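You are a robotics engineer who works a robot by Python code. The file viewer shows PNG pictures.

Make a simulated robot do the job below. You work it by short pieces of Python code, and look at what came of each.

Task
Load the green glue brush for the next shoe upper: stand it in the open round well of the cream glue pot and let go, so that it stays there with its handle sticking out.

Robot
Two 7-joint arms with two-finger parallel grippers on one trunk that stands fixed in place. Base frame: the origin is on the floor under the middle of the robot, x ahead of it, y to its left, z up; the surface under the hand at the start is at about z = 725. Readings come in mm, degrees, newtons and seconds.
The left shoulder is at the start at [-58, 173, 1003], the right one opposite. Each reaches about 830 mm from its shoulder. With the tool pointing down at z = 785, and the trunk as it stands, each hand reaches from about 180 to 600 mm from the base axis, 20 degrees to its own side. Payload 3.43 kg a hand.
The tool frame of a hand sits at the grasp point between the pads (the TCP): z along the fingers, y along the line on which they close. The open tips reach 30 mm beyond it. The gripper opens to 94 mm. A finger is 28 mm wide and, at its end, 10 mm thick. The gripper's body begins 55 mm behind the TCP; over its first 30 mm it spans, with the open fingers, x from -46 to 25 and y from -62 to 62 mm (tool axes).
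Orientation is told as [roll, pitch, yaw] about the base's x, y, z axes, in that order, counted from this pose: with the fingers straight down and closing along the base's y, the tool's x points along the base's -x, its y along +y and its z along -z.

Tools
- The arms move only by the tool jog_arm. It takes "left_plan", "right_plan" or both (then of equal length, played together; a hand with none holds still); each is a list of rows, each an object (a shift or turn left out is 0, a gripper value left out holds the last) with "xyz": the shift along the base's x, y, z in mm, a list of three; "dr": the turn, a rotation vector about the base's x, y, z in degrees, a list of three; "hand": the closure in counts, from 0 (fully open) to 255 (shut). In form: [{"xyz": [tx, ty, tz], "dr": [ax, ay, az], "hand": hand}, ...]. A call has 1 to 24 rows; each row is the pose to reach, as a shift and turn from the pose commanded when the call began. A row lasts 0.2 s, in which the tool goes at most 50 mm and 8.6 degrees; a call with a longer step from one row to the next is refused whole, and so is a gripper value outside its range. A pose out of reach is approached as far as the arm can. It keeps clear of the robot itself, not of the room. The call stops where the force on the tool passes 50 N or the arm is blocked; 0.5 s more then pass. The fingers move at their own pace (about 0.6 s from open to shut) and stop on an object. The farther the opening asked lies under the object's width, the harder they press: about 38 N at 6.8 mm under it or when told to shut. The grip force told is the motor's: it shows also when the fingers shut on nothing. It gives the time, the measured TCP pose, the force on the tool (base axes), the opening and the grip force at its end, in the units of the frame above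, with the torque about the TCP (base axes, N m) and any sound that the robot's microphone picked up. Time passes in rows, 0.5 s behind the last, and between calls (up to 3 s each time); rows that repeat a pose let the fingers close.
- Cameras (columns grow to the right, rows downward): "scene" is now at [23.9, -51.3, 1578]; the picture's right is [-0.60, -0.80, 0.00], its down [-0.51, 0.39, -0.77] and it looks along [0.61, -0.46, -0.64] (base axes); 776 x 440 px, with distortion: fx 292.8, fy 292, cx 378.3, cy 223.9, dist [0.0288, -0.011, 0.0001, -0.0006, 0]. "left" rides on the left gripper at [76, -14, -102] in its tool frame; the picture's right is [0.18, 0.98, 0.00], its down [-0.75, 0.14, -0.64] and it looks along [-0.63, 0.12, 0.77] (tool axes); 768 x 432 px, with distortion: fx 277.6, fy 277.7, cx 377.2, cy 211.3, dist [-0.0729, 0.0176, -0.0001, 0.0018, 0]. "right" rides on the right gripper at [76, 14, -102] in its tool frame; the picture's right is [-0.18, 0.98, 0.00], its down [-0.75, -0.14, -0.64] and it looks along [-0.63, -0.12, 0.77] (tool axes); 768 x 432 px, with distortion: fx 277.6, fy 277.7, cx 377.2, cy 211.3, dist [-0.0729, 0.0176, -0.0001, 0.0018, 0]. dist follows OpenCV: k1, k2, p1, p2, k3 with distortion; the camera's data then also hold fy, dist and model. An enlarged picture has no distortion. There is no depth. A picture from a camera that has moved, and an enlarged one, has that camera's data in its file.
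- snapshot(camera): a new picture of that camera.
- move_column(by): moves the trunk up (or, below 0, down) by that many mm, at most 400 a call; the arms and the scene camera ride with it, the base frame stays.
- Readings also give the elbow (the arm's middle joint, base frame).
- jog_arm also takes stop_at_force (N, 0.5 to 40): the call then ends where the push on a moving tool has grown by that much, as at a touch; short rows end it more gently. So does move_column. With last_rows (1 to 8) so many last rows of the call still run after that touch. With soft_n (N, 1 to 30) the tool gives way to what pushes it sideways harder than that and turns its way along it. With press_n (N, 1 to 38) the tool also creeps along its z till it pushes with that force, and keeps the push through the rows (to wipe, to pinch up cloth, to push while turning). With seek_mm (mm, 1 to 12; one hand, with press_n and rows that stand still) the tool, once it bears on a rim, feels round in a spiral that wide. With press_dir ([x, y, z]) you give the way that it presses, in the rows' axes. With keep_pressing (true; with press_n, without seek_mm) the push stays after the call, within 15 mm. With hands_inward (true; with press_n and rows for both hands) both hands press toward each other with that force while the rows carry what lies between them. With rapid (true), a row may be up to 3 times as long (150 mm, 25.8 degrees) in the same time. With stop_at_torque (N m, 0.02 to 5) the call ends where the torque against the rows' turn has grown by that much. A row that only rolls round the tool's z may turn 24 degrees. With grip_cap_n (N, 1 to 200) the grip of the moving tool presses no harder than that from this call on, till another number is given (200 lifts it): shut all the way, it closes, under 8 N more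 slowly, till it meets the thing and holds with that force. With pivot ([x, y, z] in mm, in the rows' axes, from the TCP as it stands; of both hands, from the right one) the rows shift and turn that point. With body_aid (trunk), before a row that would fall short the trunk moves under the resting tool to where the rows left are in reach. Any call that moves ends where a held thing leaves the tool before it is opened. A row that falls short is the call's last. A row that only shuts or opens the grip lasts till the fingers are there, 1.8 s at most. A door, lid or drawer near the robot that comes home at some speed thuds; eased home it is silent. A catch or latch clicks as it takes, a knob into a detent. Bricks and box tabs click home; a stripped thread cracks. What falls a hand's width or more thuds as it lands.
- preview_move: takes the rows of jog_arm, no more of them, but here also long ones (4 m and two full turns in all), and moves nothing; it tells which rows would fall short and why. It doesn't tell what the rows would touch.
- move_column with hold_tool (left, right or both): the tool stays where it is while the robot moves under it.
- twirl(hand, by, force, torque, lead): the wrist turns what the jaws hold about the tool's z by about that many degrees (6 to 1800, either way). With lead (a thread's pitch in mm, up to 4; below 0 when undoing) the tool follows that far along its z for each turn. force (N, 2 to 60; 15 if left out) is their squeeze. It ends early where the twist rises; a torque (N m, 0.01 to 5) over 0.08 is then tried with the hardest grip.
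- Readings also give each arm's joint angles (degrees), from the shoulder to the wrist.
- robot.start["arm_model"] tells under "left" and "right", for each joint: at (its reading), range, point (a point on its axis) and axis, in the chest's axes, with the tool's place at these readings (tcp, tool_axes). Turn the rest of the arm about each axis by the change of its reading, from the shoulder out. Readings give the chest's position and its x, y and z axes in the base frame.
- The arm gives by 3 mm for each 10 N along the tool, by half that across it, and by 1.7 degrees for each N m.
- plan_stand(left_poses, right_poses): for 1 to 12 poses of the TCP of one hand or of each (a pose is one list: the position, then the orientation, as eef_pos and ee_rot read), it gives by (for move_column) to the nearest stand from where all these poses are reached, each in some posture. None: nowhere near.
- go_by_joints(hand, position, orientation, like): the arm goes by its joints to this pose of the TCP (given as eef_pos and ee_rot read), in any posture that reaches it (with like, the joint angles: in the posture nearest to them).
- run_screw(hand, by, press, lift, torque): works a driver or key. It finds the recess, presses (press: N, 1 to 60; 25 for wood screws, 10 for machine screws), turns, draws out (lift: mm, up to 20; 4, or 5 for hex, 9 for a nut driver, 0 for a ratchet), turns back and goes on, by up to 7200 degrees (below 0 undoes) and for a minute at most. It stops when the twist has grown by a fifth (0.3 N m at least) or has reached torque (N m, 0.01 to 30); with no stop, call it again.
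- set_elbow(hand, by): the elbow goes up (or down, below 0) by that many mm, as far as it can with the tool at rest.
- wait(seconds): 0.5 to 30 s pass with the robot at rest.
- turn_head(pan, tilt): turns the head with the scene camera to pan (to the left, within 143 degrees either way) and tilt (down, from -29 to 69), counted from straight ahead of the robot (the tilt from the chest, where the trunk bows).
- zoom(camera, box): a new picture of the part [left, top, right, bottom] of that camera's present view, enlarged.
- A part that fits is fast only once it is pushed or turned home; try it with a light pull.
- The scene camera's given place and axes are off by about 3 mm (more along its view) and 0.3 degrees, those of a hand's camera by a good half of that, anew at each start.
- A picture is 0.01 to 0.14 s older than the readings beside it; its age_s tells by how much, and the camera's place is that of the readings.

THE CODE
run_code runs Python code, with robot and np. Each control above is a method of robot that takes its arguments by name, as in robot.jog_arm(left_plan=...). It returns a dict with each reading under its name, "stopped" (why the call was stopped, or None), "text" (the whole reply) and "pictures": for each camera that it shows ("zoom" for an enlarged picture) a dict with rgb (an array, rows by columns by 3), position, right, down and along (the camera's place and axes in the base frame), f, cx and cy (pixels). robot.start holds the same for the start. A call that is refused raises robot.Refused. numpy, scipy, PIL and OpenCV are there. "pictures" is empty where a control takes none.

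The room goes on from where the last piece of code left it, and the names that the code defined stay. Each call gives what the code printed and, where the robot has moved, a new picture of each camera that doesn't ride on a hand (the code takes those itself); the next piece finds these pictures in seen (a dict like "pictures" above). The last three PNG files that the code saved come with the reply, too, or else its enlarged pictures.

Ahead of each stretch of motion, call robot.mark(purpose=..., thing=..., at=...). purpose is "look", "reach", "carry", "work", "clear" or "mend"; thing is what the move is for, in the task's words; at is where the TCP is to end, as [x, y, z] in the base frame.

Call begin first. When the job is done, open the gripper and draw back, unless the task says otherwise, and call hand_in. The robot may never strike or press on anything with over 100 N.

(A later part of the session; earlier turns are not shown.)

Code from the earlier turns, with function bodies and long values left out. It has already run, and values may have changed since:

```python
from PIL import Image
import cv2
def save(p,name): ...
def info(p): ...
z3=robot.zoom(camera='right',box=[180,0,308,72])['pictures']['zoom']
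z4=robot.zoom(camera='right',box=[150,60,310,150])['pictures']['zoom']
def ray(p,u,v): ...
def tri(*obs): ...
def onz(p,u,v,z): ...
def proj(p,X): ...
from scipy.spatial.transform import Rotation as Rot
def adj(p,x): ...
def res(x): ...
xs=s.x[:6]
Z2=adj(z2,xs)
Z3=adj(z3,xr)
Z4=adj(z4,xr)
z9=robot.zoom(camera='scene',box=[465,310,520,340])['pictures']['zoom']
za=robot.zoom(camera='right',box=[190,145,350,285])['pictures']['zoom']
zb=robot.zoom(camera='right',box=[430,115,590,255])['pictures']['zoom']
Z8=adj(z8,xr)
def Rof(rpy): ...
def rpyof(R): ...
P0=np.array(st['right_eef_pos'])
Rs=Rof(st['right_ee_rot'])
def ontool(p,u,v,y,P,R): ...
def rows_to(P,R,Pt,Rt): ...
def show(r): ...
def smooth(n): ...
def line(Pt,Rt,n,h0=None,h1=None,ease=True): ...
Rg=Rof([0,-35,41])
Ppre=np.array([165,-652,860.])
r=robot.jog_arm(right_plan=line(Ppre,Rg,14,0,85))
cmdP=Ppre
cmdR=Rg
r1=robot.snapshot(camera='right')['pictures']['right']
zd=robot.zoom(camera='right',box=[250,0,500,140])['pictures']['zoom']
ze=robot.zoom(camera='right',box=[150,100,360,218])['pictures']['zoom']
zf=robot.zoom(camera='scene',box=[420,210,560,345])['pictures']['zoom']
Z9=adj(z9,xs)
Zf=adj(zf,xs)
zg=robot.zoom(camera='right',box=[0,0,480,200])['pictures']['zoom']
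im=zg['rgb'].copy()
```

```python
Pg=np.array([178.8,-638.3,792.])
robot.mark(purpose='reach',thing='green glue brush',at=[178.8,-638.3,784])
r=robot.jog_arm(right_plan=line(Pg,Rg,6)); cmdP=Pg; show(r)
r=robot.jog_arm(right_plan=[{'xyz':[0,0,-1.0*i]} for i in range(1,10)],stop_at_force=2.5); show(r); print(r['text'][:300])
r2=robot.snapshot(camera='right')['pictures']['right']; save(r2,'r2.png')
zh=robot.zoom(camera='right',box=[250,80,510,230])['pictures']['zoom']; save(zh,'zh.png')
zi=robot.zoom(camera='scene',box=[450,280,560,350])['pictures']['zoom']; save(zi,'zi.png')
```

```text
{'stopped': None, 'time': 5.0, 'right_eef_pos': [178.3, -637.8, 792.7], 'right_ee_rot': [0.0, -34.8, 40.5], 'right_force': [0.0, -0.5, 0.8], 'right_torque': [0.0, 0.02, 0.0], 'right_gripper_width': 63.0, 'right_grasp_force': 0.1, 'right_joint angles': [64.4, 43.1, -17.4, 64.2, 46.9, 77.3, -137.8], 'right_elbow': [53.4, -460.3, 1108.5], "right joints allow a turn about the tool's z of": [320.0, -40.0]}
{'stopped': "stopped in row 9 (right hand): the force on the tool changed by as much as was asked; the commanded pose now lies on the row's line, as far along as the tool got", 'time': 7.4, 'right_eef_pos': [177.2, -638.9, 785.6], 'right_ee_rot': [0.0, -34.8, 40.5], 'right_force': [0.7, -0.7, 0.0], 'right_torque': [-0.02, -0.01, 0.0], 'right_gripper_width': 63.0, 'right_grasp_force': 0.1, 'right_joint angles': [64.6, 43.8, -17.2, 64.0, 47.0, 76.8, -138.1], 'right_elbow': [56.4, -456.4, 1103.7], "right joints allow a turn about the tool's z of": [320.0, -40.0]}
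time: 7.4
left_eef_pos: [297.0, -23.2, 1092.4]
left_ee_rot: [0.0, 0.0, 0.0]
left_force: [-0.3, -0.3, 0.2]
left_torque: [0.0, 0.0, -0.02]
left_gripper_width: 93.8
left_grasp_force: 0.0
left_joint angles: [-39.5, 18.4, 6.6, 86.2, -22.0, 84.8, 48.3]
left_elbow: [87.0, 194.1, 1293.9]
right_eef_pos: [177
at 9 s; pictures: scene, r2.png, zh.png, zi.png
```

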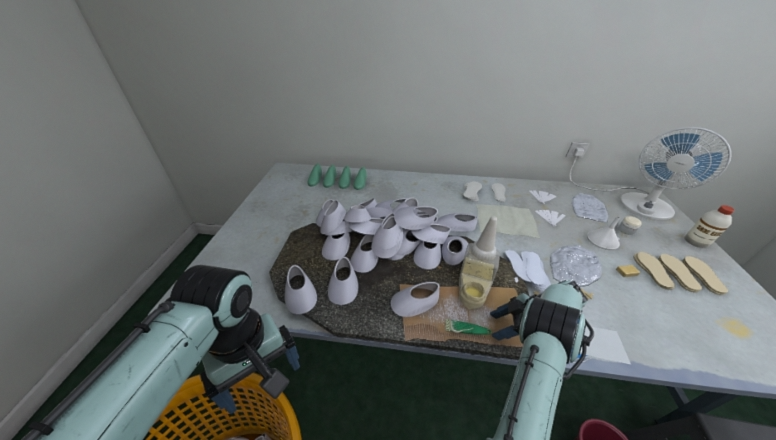

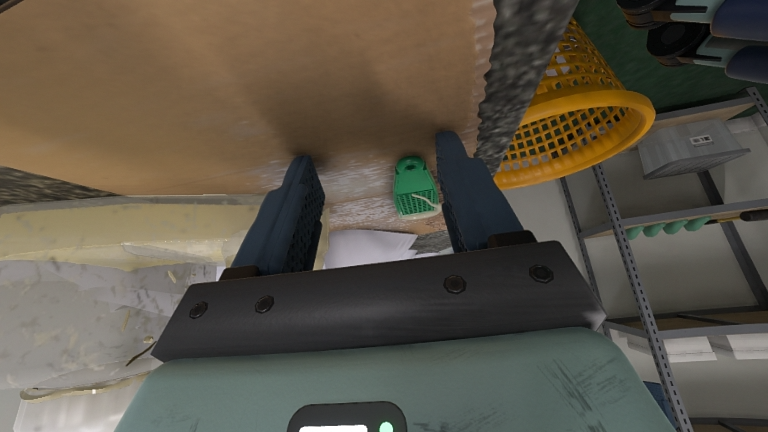

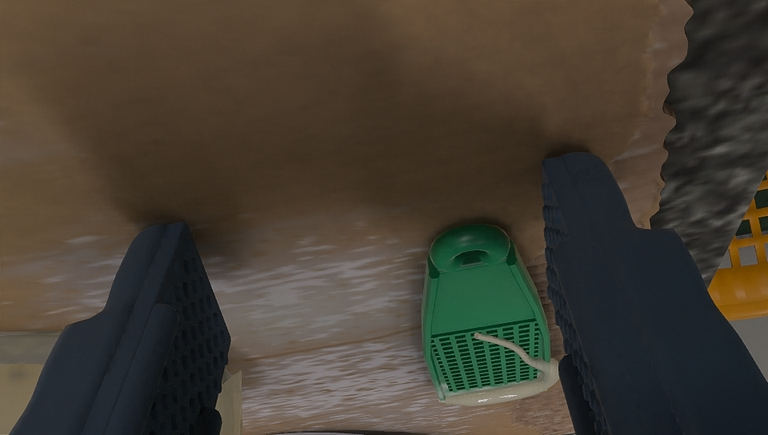

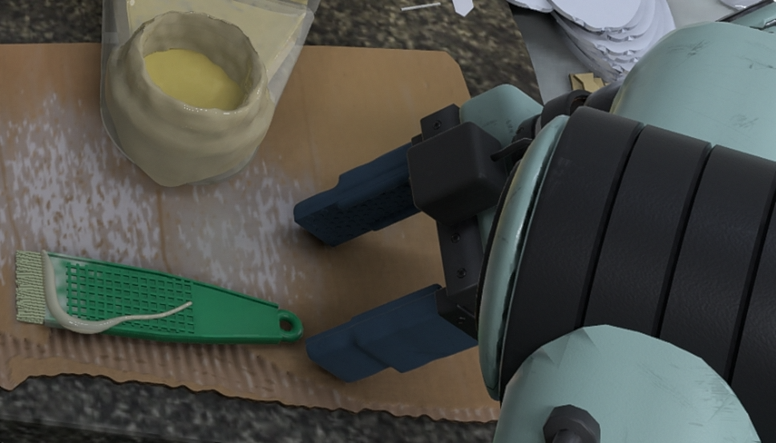

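```python
zj=robot.zoom(camera='scene',box=[442,311,497,341])['pictures']['zoom']; save(zj,'zj.png'); print(info(zj))
zk=robot.zoom(camera='scene',box=[420,210,560,345])['pictures']['zoom']; save(zk,'zk.png')
Zi=adj(zi,xs)
print([onz(Zi,*uv,760.5).tolist() for uv in [(16,250),(16,318),(191,304),(286,324),(192,282),(194,334),(278,307),(302,325)]])
print('before',[onz(Z9,*uv,760.5).tolist() for uv in [(34,112),(38,258),(432,236),(646,288),(432,186),(443,304),(628,243),(685,292)]])
print(tri((zh,476,336),(Zi,191,304)), tri((zh,430,337),(Zi,192,284)), tri((zh,538,319),(Zi,194,334)))
```

```text
{'position': [23.9, -51.3, 1578.0], 'right': [-0.6032, -0.7976, 0.0], 'down': [-0.5096, 0.3854, -0.7693], 'along': [0.6136, -0.4641, -0.6389], 'f': 4162.0, 'cx': -901.9, 'cy': -1225.6, 'age_s': 0.014}
[[298.9, -530.7, 760.5], [273.7, -503.3, 760.5], [227.4, -576.1, 760.5], [193.1, -604.0, 760.5], [234.7, -586.0, 760.5], [216.5, -564.7, 760.5], [200.9, -608.3, 760.5], [188.1, -609.6, 760.5]]
before [[262.9, -590.8, 760.5], [239.2, -563.4, 760.5], [190.9, -635.4, 760.5], [155.6, -661.5, 760.5], [198.2, -645.7, 760.5], [179.7, -623.7, 760.5], [164.2, -667.8, 760.5], [150.0, -667.3, 760.5]]
(array([ 226. , -574.2,  761.8]), [1.3, 1.3]) (array([ 233. , -584. ,  760.5]), [1.3, 1.3]) (array([ 214.7, -563. ,  760.6]), [2.1, 2.1])
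at 9 s; pictures: zj.png, zk.png
```

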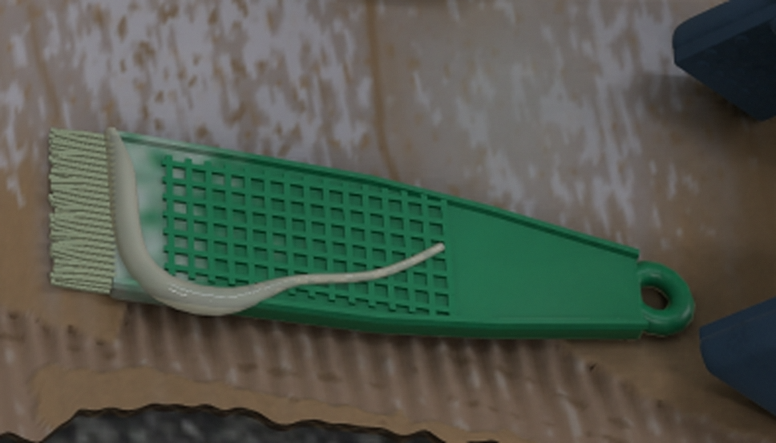

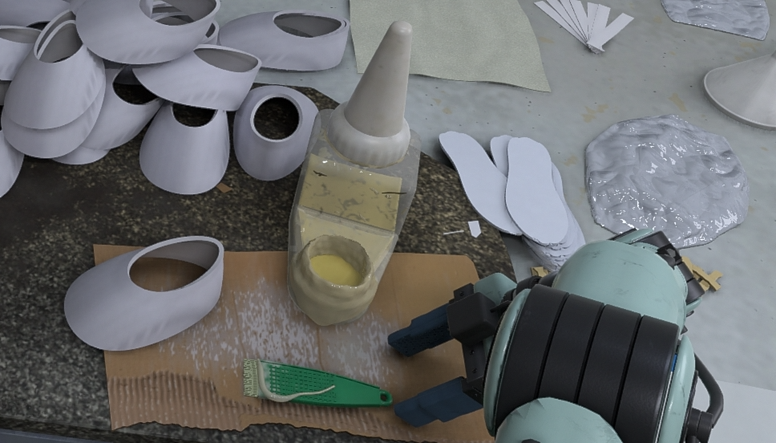

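```python
robot.mark(purpose='reach',thing='green glue brush',at=[216.5,-579,786])
rows=[]
n=9
for i,s in enumerate(smooth(7).tolist()+[1,1]):
    dz=[7,14,17,17,15,11,6,2.5,1.0][i]
    rows.append({'xyz':[37.7*s,59.3*s,dz],'dr':[0,0,1.3*s]})
r=robot.jog_arm(right_plan=rows); show(r)
zh2=robot.zoom(camera='right',box=[250,80,510,230])['pictures']['zoom']; save(zh2,'zh2.png')
zi2=robot.zoom(camera='scene',box=[430,280,540,350])['pictures']['zoom']; save(zi2,'zi2.png')
```

```text
{'stopped': None, 'time': 11.4, 'right_eef_pos': [215.8, -579.1, 787.2], 'right_ee_rot': [0.1, -35.0, 42.0], 'right_force': [-0.5, -0.4, -0.4], 'right_torque': [0.0, -0.01, 0.05], 'right_gripper_width': 63.0, 'right_grasp_force': 0.1, 'right_joint angles': [57.5, 36.3, -15.5, 79.9, 46.5, 66.8, -139.5], 'right_elbow': [74.2, -434.8, 1144.9], "right joints allow a turn about the tool's z of": [320.0, -40.0]}
at 11 s; pictures: scene, zh2.png, zi2.png
```

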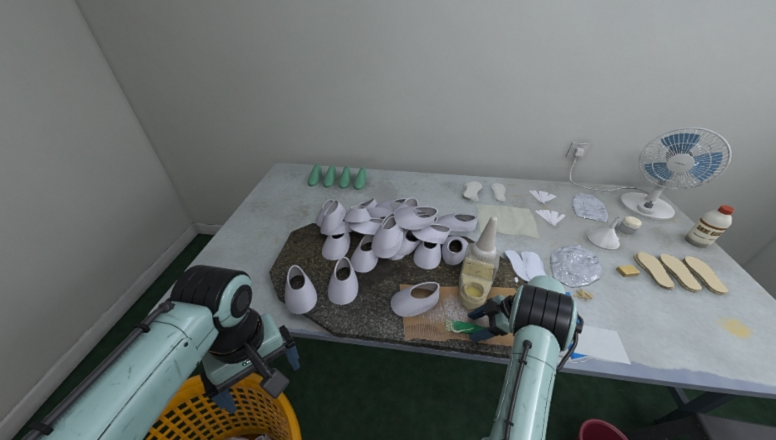

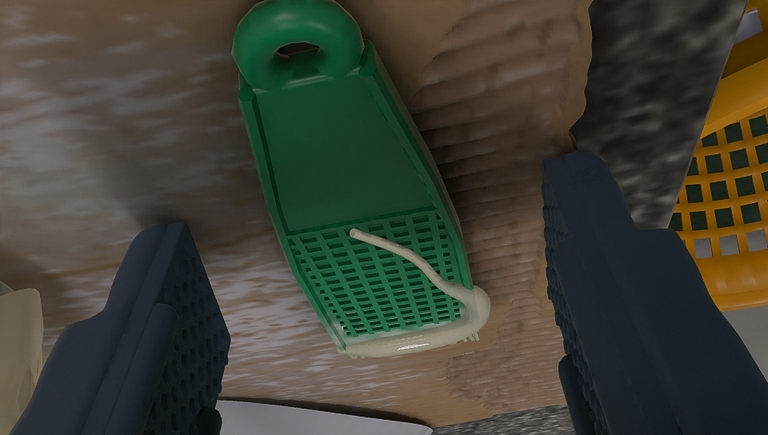

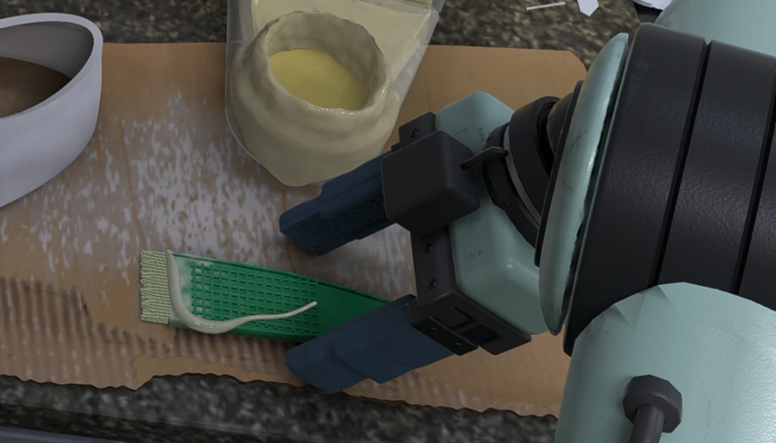

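```python
r=robot.jog_arm(right_plan=[{'xyz':[0,0,-1.2],'hand':255}]*5,grip_cap_n=28); show(r)
zh3=robot.zoom(camera='right',box=[250,80,510,230])['pictures']['zoom']; save(zh3,'zh3.png')
zi3=robot.zoom(camera='scene',box=[430,280,540,350])['pictures']['zoom']; save(zi3,'zi3.png')
Pgr=np.array(r['right_eef_pos']); Rgr=Rof(r['right_ee_rot'])
```

```text
{'stopped': None, 'time': 13.1, 'right_eef_pos': [216.2, -579.9, 786.5], 'right_ee_rot': [-0.2, -34.9, 42.1], 'right_force': [0.7, -2.0, 4.0], 'right_mean force': [-0.15, -0.06, 1.09], 'right_torque': [-0.01, -0.04, -0.03], 'right_gripper_width': 6.9, 'right_grasp_force': 0.9, 'right_joint angles': [57.6, 36.3, -15.5, 79.7, 46.5, 66.9, -139.5], 'right_elbow': [74.2, -434.8, 1144.9], "right joints allow a turn about the tool's z of": [320.0, -40.0]}
at 13 s; pictures: scene, zh3.png, zi3.png
```

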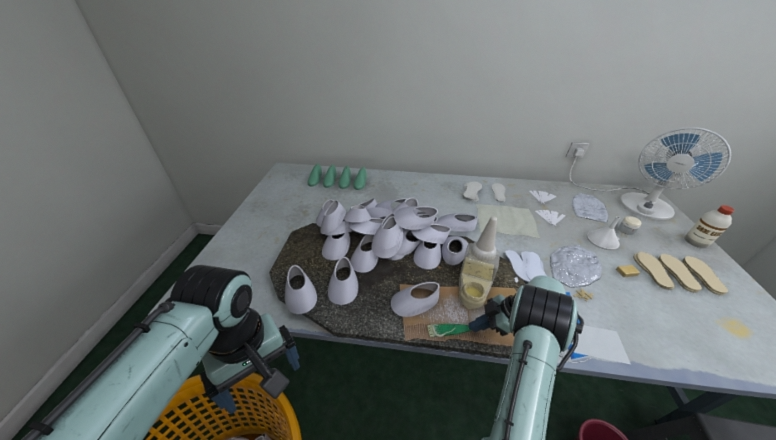

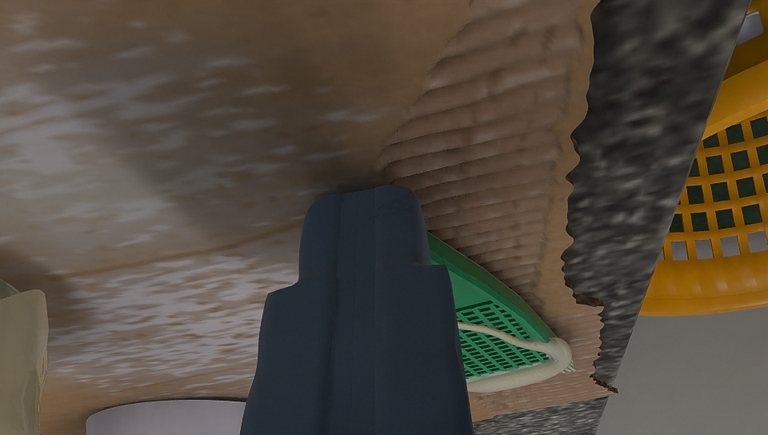

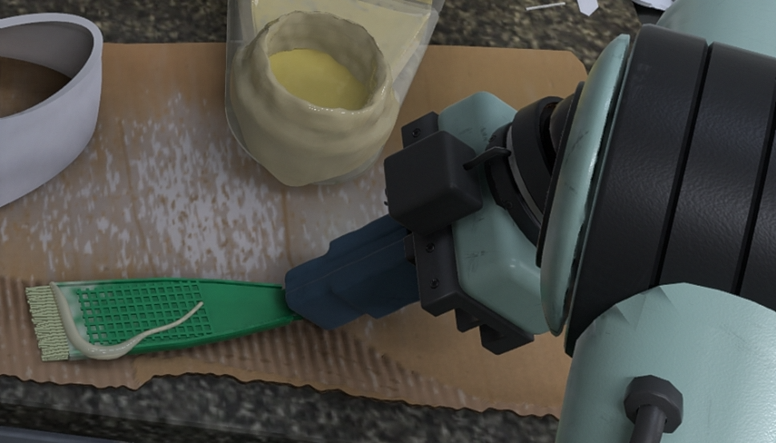

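```python
zl=robot.zoom(camera='scene',box=[422,312,482,346])['pictures']['zoom']; save(zl,'zl.png')
Zl=adj(zl,xs)
def rect(p,c,yaw,z,L=170,W=70,k=7):
    b=np.array([np.cos(np.radians(yaw)),np.sin(np.radians(yaw)),0]); n=np.array([-b[1],b[0],0])
    S,T=np.meshgrid((np.arange(L*k)/k-L/2),(np.arange(W*k)/k-W/2))
    X=np.array([c[0],c[1],z])-S[...,None]*b+T[...,None]*n
    uv=proj(p,X.reshape(-1,3)).reshape(S.shape+(2,)).astype(np.float32)
    return cv2.remap(p['rgb'],uv[...,0],uv[...,1],cv2.INTER_CUBIC)
a=rect(zd,(197,-621.8),40.5,761); b_=rect(z3,(197,-621.8),40.5,761)
im=np.vstack([a,b_]); 
for x in range(0,im.shape[1],70): im[::6,x]=255
Image.fromarray(im).save('rect.png')
for img in (a,b_):
    g=(img[...,1].astype(int)-img[...,0])>15
    out=[]
    for s in range(15,135,5):
        col=int((85-67.5+s)*7); ys=np.where(g[:,col])[0]
        if len(ys): out.append((s,round((ys.max()-ys.min())/7,1),round((ys.max()+ys.min())/14-35,1)))
    print(out)
r3=robot.snapshot(camera='right')['pictures']['right']; save(r3,'r3.png')
```

```text
[(15, np.float64(37.1), np.float64(0.6)), (20, np.float64(23.9), np.float64(-5.9)), (25, np.float64(33.1), np.float64(-1.3)), (30, np.float64(34.3), np.float64(-1.0)), (35, np.float64(34.9), np.float64(-0.7)), (40, np.float64(33.6), np.float64(-1.4)), (45, np.float64(36.9), np.float64(0.4)), (50, np.float64(36.6), np.float64(0.4)), (55, np.float64(36.3), np.float64(0.4)), (60, np.float64(35.9), np.float64(0.4)), (65, np.float64(35.6), np.float64(0.4)), (70, np.float64(35.1), np.float64(0.3)), (75, np.float64(34.1), np.float64(0.4)), (80, np.float64(33.0), np.float64(0.4)), (85, np.float64(31.9), np.float64(0.2)), (90, np.float64(30.6), np.float64(0.3)), (95, np.float64(29.4), np.float64(0.1)), (100, np.float64(27.9), np.float64(0.2)), (105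, np.float64(26.0), np.float64(0.1)), (110, np.float64(24.3), np.float64(0.1)), (115, np.float64(22.6), np.float64(0.1)), (120, np.float64(20.9), np.float64(0.0)), (125, np.float64(19.3), np.float64(0.1)), (130, np.float64(15.9), np.float64(0.1))]
[(15, np.float64(1.4), np.float64(16.3)), (20, np.float64(24.3), np.float64(-8.0)), (25, np.float64(32.7), np.float64(-3.5)), (30, np.float64(34.4), np.float64(-2.9)), (35, np.float64(34.6), np.float64(-2.9)), (40, np.float64(33.6), np.float64(-3.4)), (45, np.float64(38.0), np.float64(-1.1)), (50, np.float64(37.6), np.float64(-1.2)), (55, np.float64(37.3), np.float64(-1.2)), (60, np.float64(36.9), np.float64(-1.3)), (65, np.float64(36.6), np.float64(-1.3)), (70, np.float64(36.0), np.float64(-1.3)), (75, np.float64(34.9), np.float64(-1.4)), (80, np.float64(33.7), np.float64(-1.4)), (85, np.float64(32.4), np.float64(-1.5)), (90, np.float64(31.1), np.float64(-1.6)), (95, np.float64(29.9), np.float64(-1.6)), (100, np.float64(28.1), np.float64(-1.6)), (105, np.float64(26.3), np.float64(-1.7)), (110, np.float64(22.6), np.float64(-2.7)), (115, np.float64(17.7), np.float64(-4.3)), (120, np.float64(12.9), np.float64(-6.0)), (125, np.float64(8.0), np.float64(-7.6)), (130, np.float64(1.9), np.float64(-8.5))]
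at 13 s; pictures: zl.png, rect.png, r3.png
```

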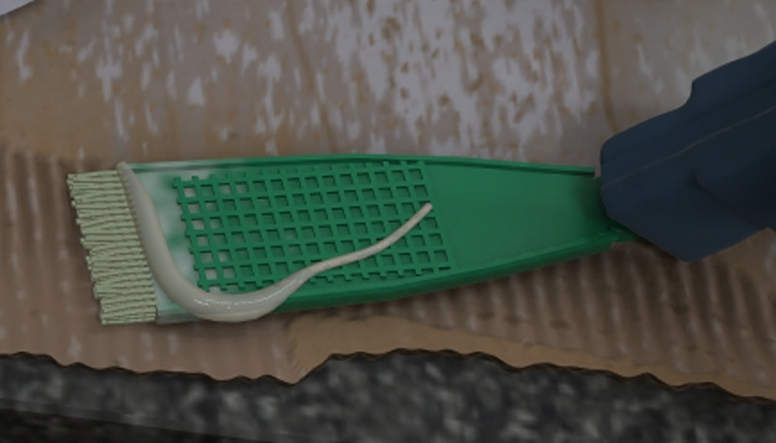

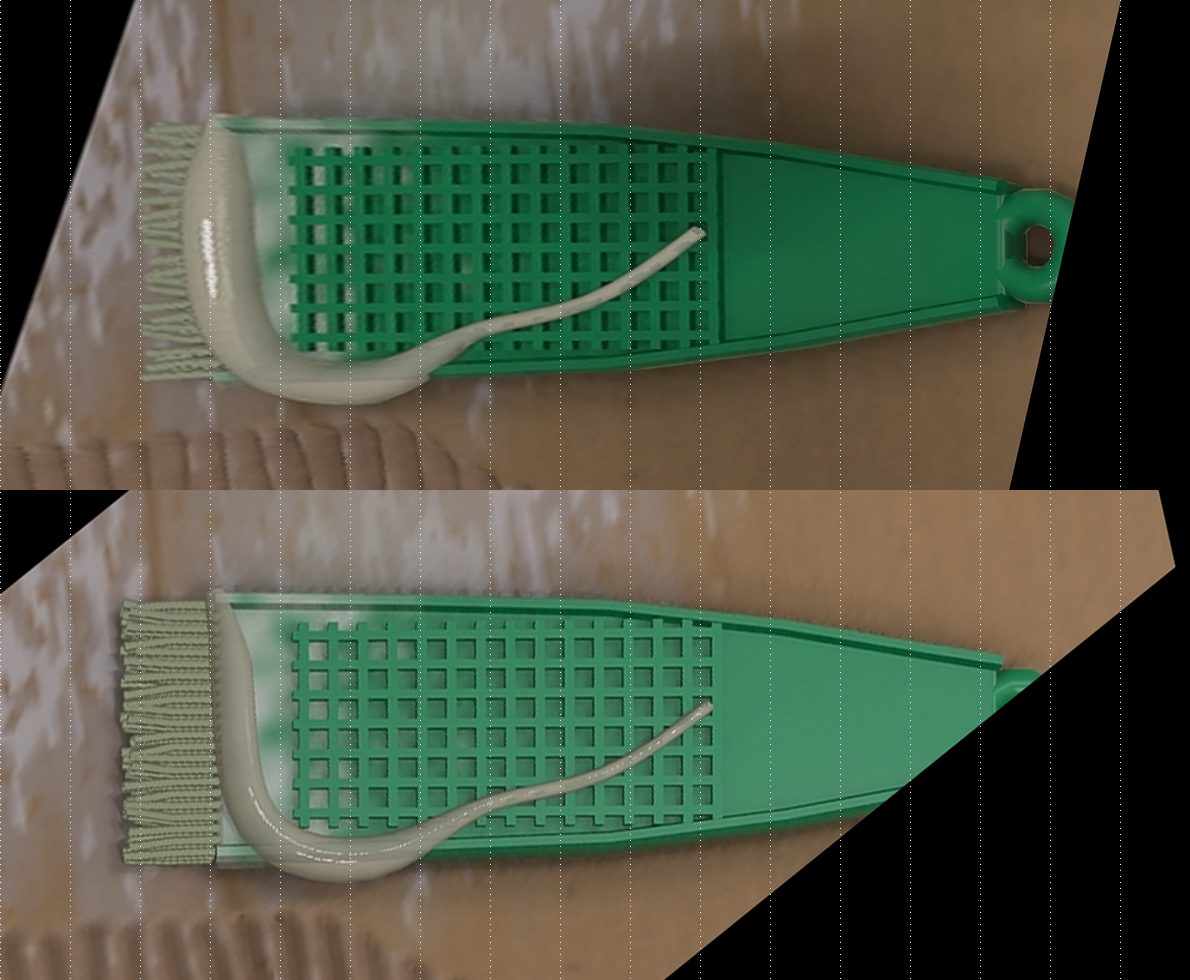

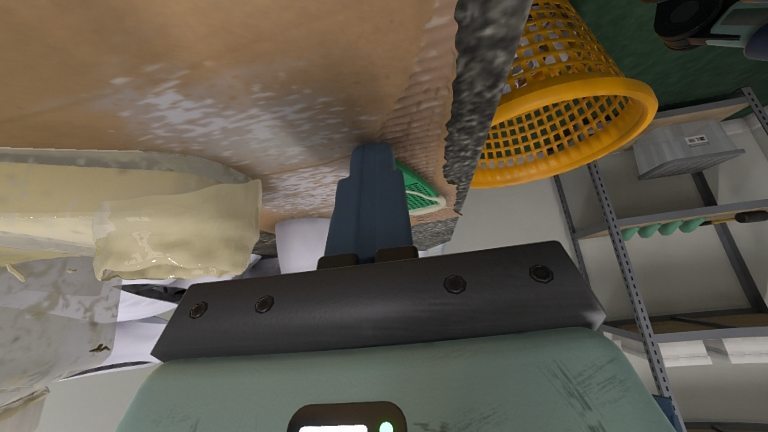

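```python
pts=[onz(Zl,*uv,z) for uv,z in [((67,175),759),((103,322),759),((430,206),762),((424,161),760.5),((452,269),760.5),((594,170),761),((608,232),761)]]
print([p.tolist() for p in pts])
print(tri((zh3,458,326),(Zl,430,206)))
Zi3=adj(zi3,xs)
print('finger corner',tri((zh3,412,188),(Zl,692,261)))
tipm=(pts[0]+pts[1])/2; latm=(pts[3]+pts[4])/2; shm=(pts[5]+pts[6])/2
print(tipm,latm,shm, np.degrees(np.arctan2(*(tipm-shm)[[1,0]])))
Zj=adj(zj,xs)
c=(tipm+shm)/2
a=rect(Zl,c[:2],53.5,761); b_=rect(Zj,(239.8,-559.8),42,761)
im=np.vstack([a,b_])
for x in range(0,im.shape[1],70): im[::6,x]=255
im[245,::4]=255; im[735,::4]=255
Image.fromarray(im).save('rect.png'); print(c)
```

```text
[[319.2, -470.9, 759.0], [287.4, -451.1, 759.0], [260.6, -531.7, 762.0], [269.8, -540.4, 760.5], [247.1, -524.3, 760.5], [243.5, -570.5, 761.0], [231.1, -560.4, 761.0]]
(array([ 257.4, -527.6,  765.1]), [2.7, 2.7])
finger corner (array([ 214. , -571. ,  757.8]), [1.4, 1.4])
[ 303.3 -461.   759. ] [ 258.45 -532.35  760.5 ] [ 237.3  -565.45  761.  ] 57.71197432467878
[ 270.3   -513.225  760.   ]
at 13 s; pictures: rect.png
```

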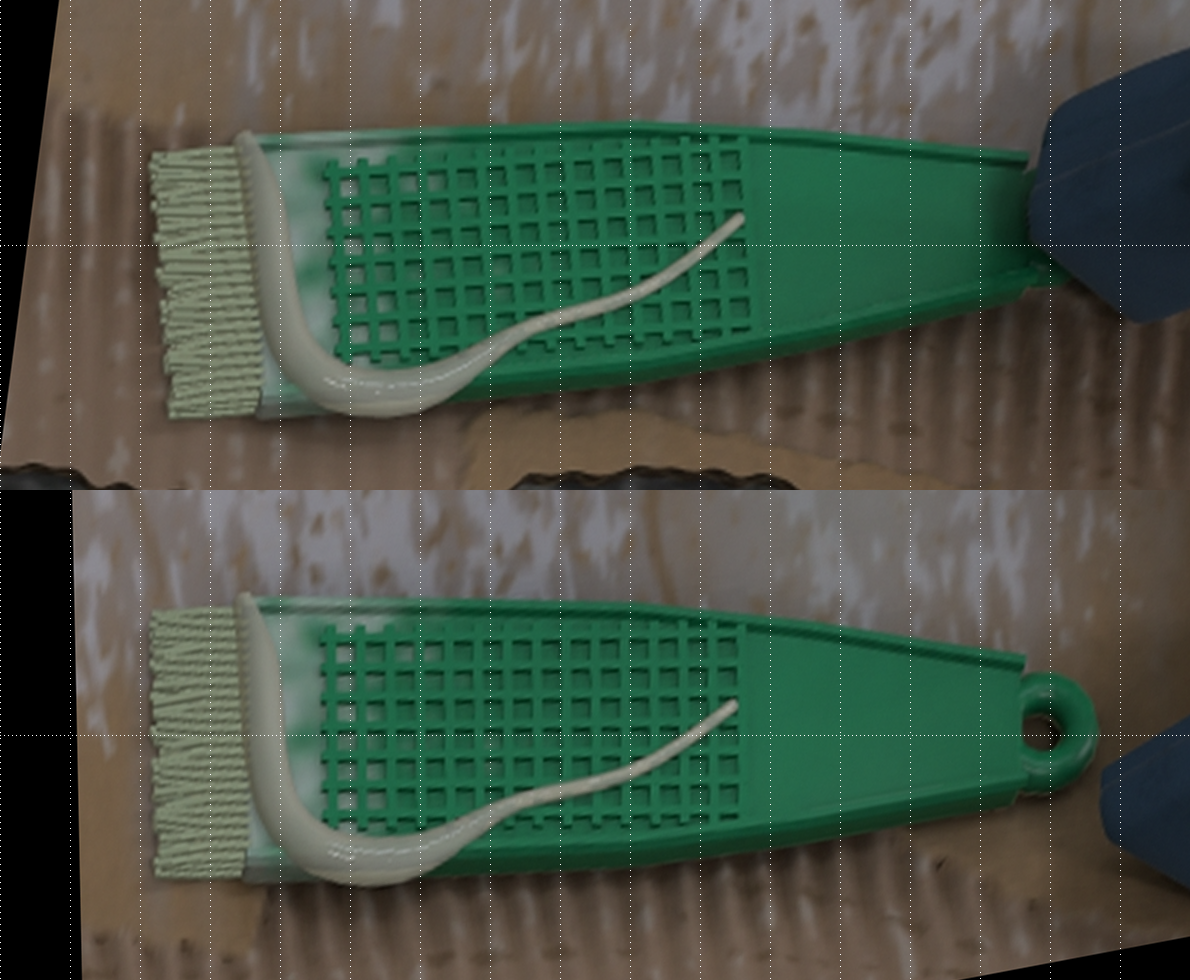

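```python
s_old=onz(Zj,441,246,762); s_new=onz(Zl,430,206,762)
b42=np.array([np.cos(np.radians(42)),np.sin(np.radians(42)),0])
tcp_old=np.array([215.8,-579.1,787.2])
lat=onz(zh2,363,221,760.5); s_tcp=85+(lat-tcp_old)@b42; print(lat,s_tcp)
yaw=57.7; bn=np.array([np.cos(np.radians(yaw)),np.sin(np.radians(yaw)),0])
T=s_new+Rot.from_euler('z',yaw-42,degrees=True).apply(tcp_old-s_old)+bn*(s_tcp-69.5); print(T)
d=T-np.array([216.0,-579.4,0]); 
robot.mark(purpose='mend',thing='green glue brush',at=[float(T[0]),float(T[1]),786])
ss=[0]+smooth(7).tolist()+[1,1]
dzs=[7,15,19,19,18,16,12,6,2.5,0.8]
hs=[255,200,140,100,100,100,100,100,100,100]
rows=[{'xyz':[d[0]*s,d[1]*s,dz],'dr':[0,0,(yaw-42)*s],'hand':h} for s,dz,h in zip(ss,dzs,hs)]
r=robot.jog_arm(right_plan=rows); show(r)
zh4=robot.zoom(camera='right',box=[230,60,530,230])['pictures']['zoom']; save(zh4,'zh4.png')
zi4=robot.zoom(camera='scene',box=[410,290,510,350])['pictures']['zoom']; save(zi4,'zi4.png')
```

```text
[ 220.  -573.   760.5] 92.20290496579409
[ 262.12615121 -519.12672739  787.2       ]
{'stopped': None, 'time': 15.7, 'right_eef_pos': [262.2, -519.2, 787.4], 'right_ee_rot': [0.2, -34.7, 57.7], 'right_force': [0.0, 0.3, -1.2], 'right_torque': [0.03, -0.01, -0.01], 'right_gripper_width': 56.6, 'right_grasp_force': 0.1, 'right_joint angles': [49.7, 35.6, -13.0, 81.5, 38.5, 66.3, -141.4], 'right_elbow': [98.8, -416.0, 1153.9], "right joints allow a turn about the tool's z of": [330.0, -90.0]}
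at 16 s; pictures: scene, zh4.png, zi4.png
```

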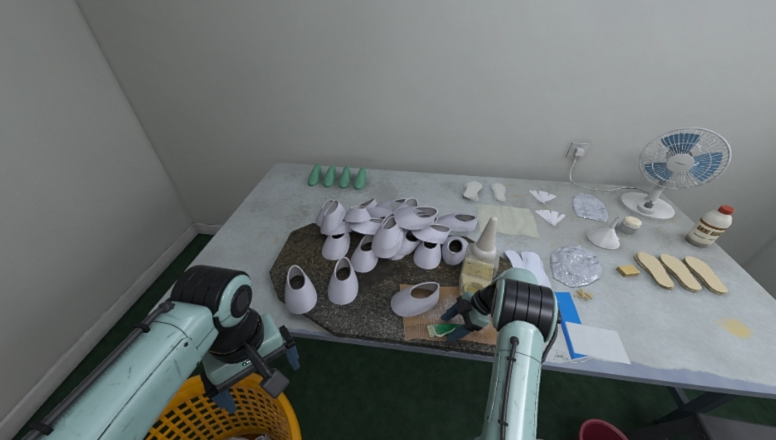

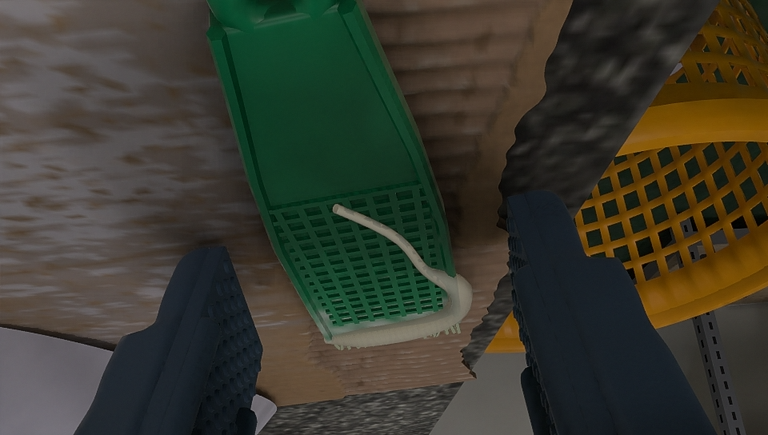

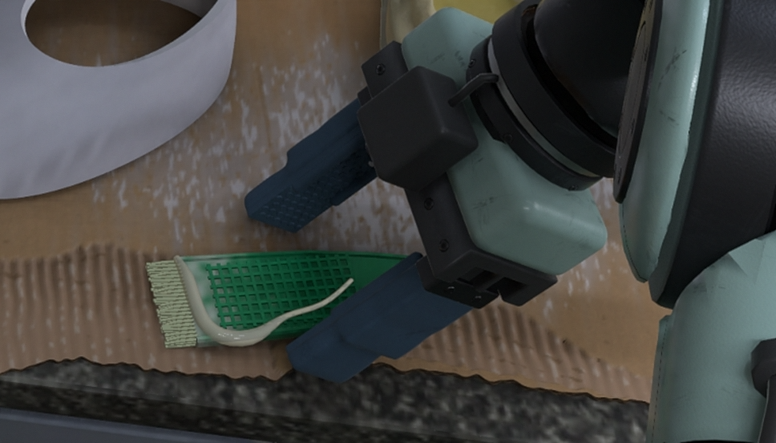

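```python
def tray(p,u,v,P,R):
    o,d=ray(p,u,v); return R.T@(o-P),R.T@d
Pn=np.array(r['right_eef_pos']); Rn=Rof(r['right_ee_rot'])
P2=np.array([215.8,-579.1,787.2]); R2=Rof([0.1,-35,42])
def tri2(rays):
    A=np.zeros((3,3)); b=np.zeros(3)
    for o,d in rays:
        M=np.eye(3)-np.outer(d,d); A+=M; b+=M@o
    return np.round(np.linalg.solve(A,b),1)
obs=[(za,428,52,P0,Rs,-46.9),(zb,246,47,P0,Rs,46.9),(zh2,186,222,P2,R2,-31.5),(zh2,543,160,P2,R2,31.5),(zh4,225,247,Pn,Rn,-28.3),(zh4,507,196,Pn,Rn,28.3)]
rays=[]
for p,u,v,P,R,y in obs:
    o,d=tray(p,u,v,P,R); rays.append((o-np.array([0,y,0]),d))
print('corner',tri2(rays),tri2(rays[0::2]),tri2(rays[1::2]))
lat=onz(zh4,345,196,760.5); print(lat,85+(lat-Pn)@bn,(lat-Pn)@np.array([-bn[1],bn[0],0]))
# cardboard height from the two hand camera views
def topv(p,z,c=(240,-640),L=80,k=5):
    S,T=np.meshgrid(np.arange(L*k)/k-L/2,np.arange(L*k)/k-L/2)
    X=np.stack([c[0]+S,c[1]+T,0*S+z],-1); uv=proj(p,X.reshape(-1,3)).reshape(S.shape+(2,)).astype(np.float32)
    g=cv2.remap(p['rgb'],uv[...,0],uv[...,1],cv2.INTER_LINEAR)[...,2].astype(np.float32)
    return g-cv2.GaussianBlur(g,(0,0),15)
for z in np.arange(751,760,1.):
    a=topv(z3,z,(226,-643),22); b_=topv(zd,z,(226,-643),32)
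    m=cv2.matchTemplate(b_,a,cv2.TM_CCOEFF_NORMED); iy,ix=np.unravel_index(m.argmax(),m.shape); print(z,round(float(m.max()),2),(ix-25)/5,(iy-25)/5)
```

```text
corner [16.9  1.  23.5] [22.6  5.7 11.4] [ 8.1  4.2 42.2]
[ 254.3 -531.5  760.5] 70.38189589119159 0.10503458495780293
751.0 0.73 3.6 5.0
752.0 0.88 2.0 4.8
753.0 0.89 1.0 3.8
754.0 0.9 -0.2 2.8
755.0 0.91 -1.2 1.8
756.0 0.92 -2.2 0.8
757.0 0.93 -3.2 -0.2
758.0 0.94 -4.4 -1.2
759.0 0.92 -5.0 -2.6
at 16 s; pictures: none, as the robot has not moved
```

```python
r=robot.jog_arm(right_plan=[{'xyz':[0,0,-1.9],'hand':255}]*4,grip_cap_n=10); show(r)
zh5=robot.zoom(camera='right',box=[230,60,530,230])['pictures']['zoom']; save(zh5,'zh5.png')
zi5=robot.zoom(camera='scene',box=[410,290,510,350])['pictures']['zoom']; save(zi5,'zi5.png')
Pgr=np.array(r['right_eef_pos']); Rgr=Rof(r['right_ee_rot'])
```

```text
{'stopped': None, 'time': 17.0, 'right_eef_pos': [261.9, -518.5, 786.8], 'right_ee_rot': [-0.1, -35.0, 57.8], 'right_force': [0.1, 0.2, 3.5], 'right_mean force': [0.32, -0.44, 3.21], 'right_torque': [0.0, -0.05, 0.01], 'right_gripper_width': 39.1, 'right_grasp_force': 0.2, 'right_joint angles': [49.9, 35.7, -12.8, 81.6, 38.7, 66.2, -141.8], 'right_elbow': [98.6, -416.7, 1151.6], "right joints allow a turn about the tool's z of": [330.0, -90.0]}
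at 17 s; pictures: scene, zh5.png, zi5.png
```

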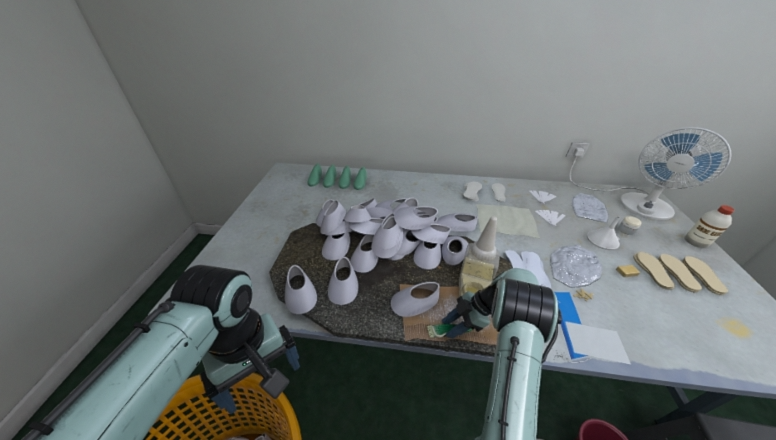

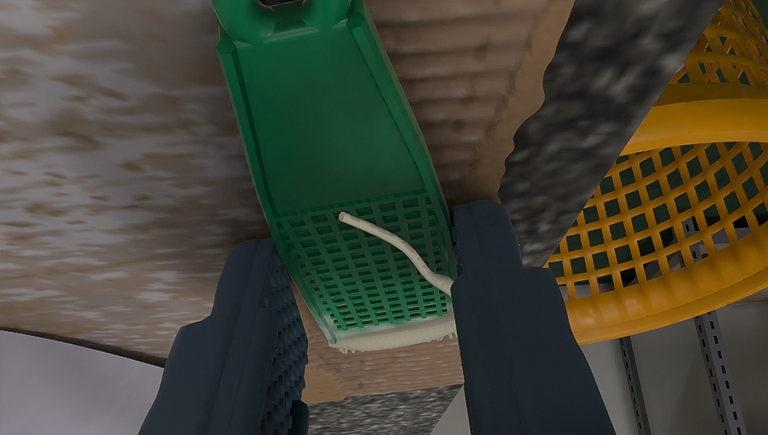

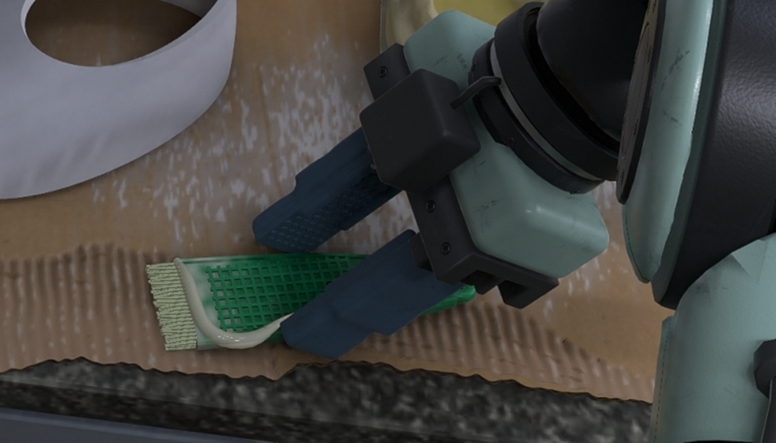

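```python
q=robot.zoom(camera='right',box=[230,60,530,230]); zh6=q['pictures']['zoom']; save(zh6,'zh6.png'); print(q['text']); print(q.keys())
zi6=robot.zoom(camera='scene',box=[410,290,510,350])['pictures']['zoom']; save(zi6,'zi6.png')
```

```text
2.46 times; it has an f, cx and cy of its own
dict_keys(['stopped', 'text', '2.46 times; it has an f, cx and cy of its own', 'pictures'])
at 17 s; pictures: zh6.png, zi6.png
```

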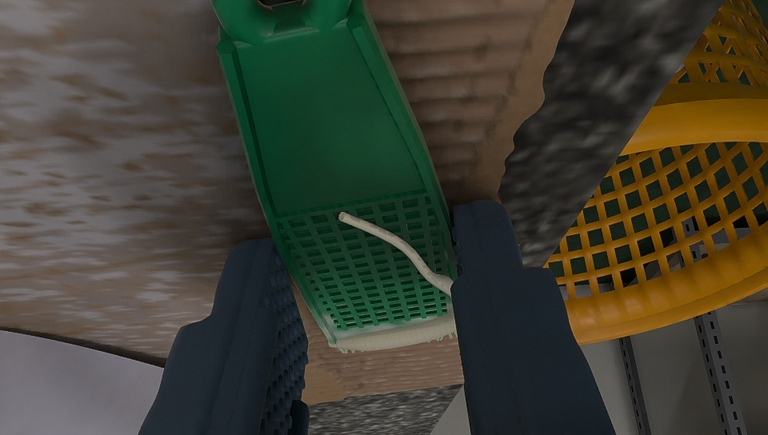

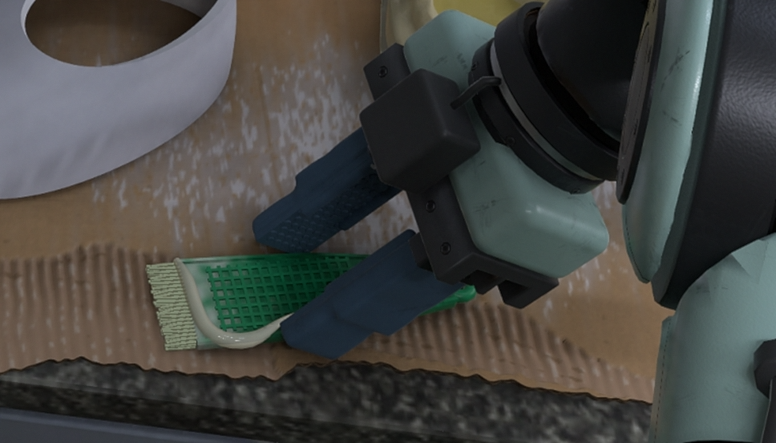

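```python
r=robot.wait(seconds=0.5); show(r)
zh6=robot.zoom(camera='right',box=[230,60,530,230])['pictures']['zoom']; save(zh6,'zh6.png')
zi6=robot.zoom(camera='scene',box=[410,290,510,350])['pictures']['zoom']; save(zi6,'zi6.png')
Pgr=np.array(r['right_eef_pos']); Rgr=Rof(r['right_ee_rot'])
```

```text
{'stopped': None, 'time': 17.8, 'right_eef_pos': [261.8, -518.6, 786.9], 'right_ee_rot': [-0.1, -35.0, 57.7], 'right_force': [0.5, -0.2, 3.7], 'right_mean force': [-0.11, -0.3, 3.09], 'right_torque': [0.03, 0.0, 0.02], 'right_gripper_width': 35.0, 'right_grasp_force': 7.1, 'right_joint angles': [49.9, 35.7, -12.8, 81.6, 38.7, 66.2, -141.8], 'right_elbow': [96.9, -417.4, 1152.6]}
at 18 s; pictures: scene, zh6.png, zi6.png
```

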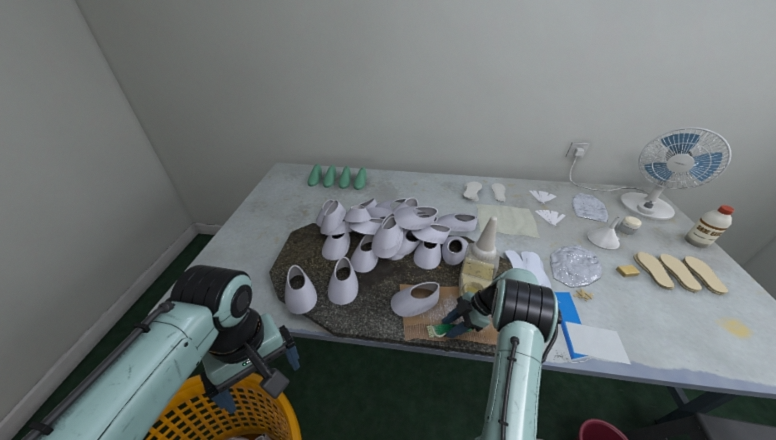

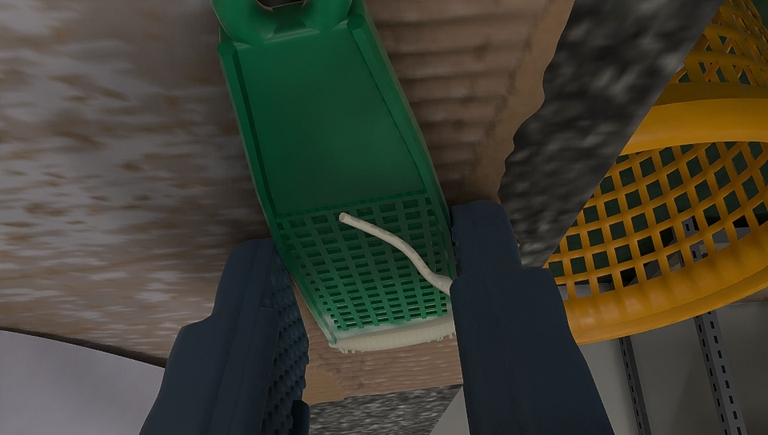

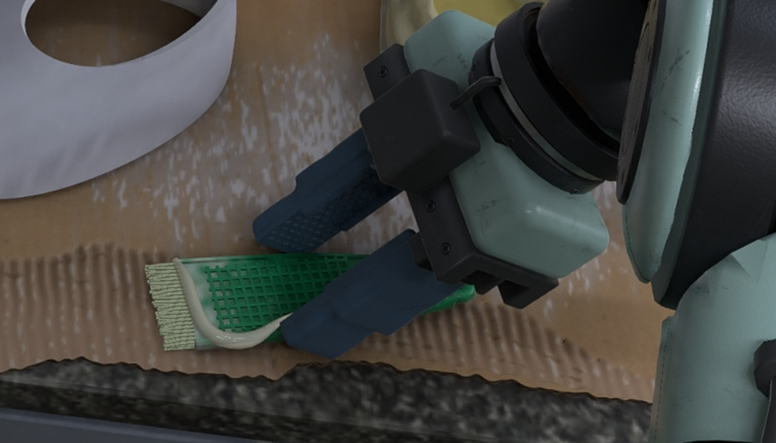

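```python
robot.mark(purpose='carry',thing='green glue brush',at=[302,-652,845])
r=robot.jog_arm(right_plan=[{'xyz':[0,0,dz]} for dz in (5,17,29,35)]); show(r)
zh7=robot.zoom(camera='right',box=[230,60,530,230])['pictures']['zoom']; save(zh7,'zh7.png')
zi7=robot.zoom(camera='scene',box=[410,280,520,350])['pictures']['zoom']; save(zi7,'zi7.png')
```

```text
{'stopped': None, 'time': 18.9, 'right_eef_pos': [262.6, -520.1, 820.2], 'right_ee_rot': [-0.2, -34.8, 57.8], 'right_force': [0.2, 0.6, -0.8], 'right_torque': [0.0, 0.01, 0.02], 'right_gripper_width': 35.0, 'right_grasp_force': 6.5, 'right_joint angles': [49.2, 31.7, -13.1, 82.1, 37.2, 68.8, -139.3], 'right_elbow': [94.0, -408.4, 1171.3], "right joints allow a turn about the tool's z of": [330.0, -40.0]}
at 19 s; pictures: scene, zh7.png, zi7.png
```

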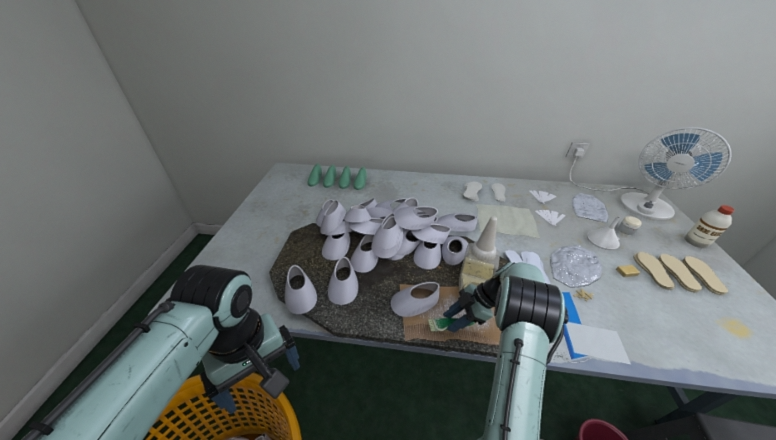

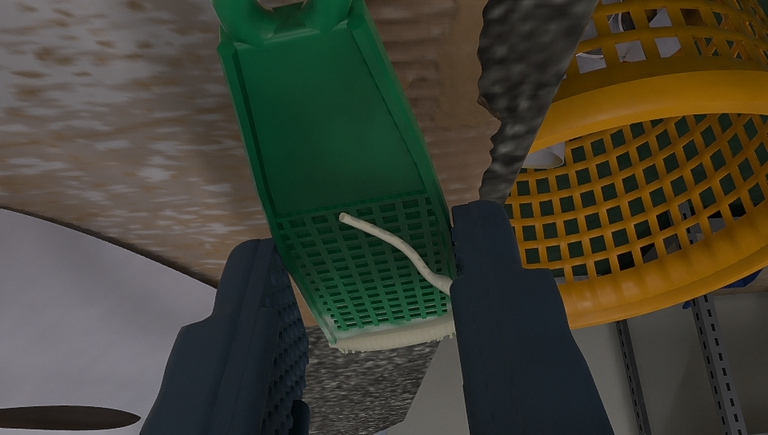

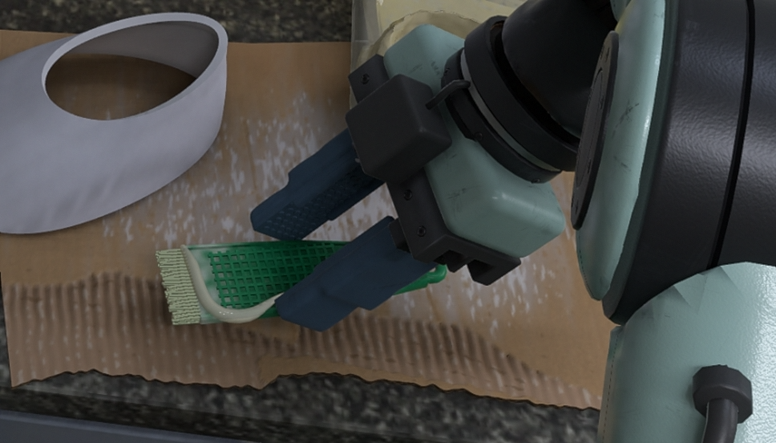

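```python
cmdP=np.array([262.4,-519.5,820.5]); cmdR=Rof([0,-35,57.8])
Pt=np.array([301.,-653,908]); Rt=Rof([0,35,57.8])
rv=np.degrees(Rot.from_matrix(Rt@cmdR.T).as_rotvec()); d=Pt-cmdP
n=14; t=np.arange(1,n+1)/n
sm=lambda x:(lambda y:y*y*(3-2*y))(np.clip(x,0,1))
rows=[{'xyz':[d[0]*sm((x-0.1)/0.9),d[1]*sm((x-0.1)/0.9),(d[2]+10)*sm(x/0.6)-10*sm((x-0.6)/0.4)],'dr':(rv*sm(x)).tolist()} for x in t]
pv=robot.preview_move(right_plan=rows)['text']; print(pv)
if 'every row is in reach' in pv:
    r=robot.jog_arm(right_plan=rows); show(r); cmdP=Pt; cmdR=Rt
    r4=robot.snapshot(camera='right')['pictures']['right']; save(r4,'r4.png')
    zh8=robot.zoom(camera='right',box=[230,60,530,230])['pictures']['zoom']; save(zh8,'zh8.png')
    zi8=robot.zoom(camera='scene',box=[420,230,540,320])['pictures']['zoom']; save(zi8,'zi8.png')
```

```text
every row is in reach
{'stopped': None, 'time': 22.1, 'right_eef_pos': [300.7, -652.3, 906.0], 'right_ee_rot': [0.2, 35.3, 58.0], 'right_force': [0.4, -0.2, -0.4], 'right_torque': [0.01, 0.01, 0.02], 'right_gripper_width': 35.0, 'right_grasp_force': 7.0, 'right_joint angles': [16.3, 39.8, -41.8, 60.1, -19.5, 60.7, -92.2], 'right_elbow': [176.1, -337.3, 1156.1], "right joints allow a turn about the tool's z of": [300.0, -90.0]}
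at 22 s; pictures: scene, r4.png, zh8.png, zi8.png
```

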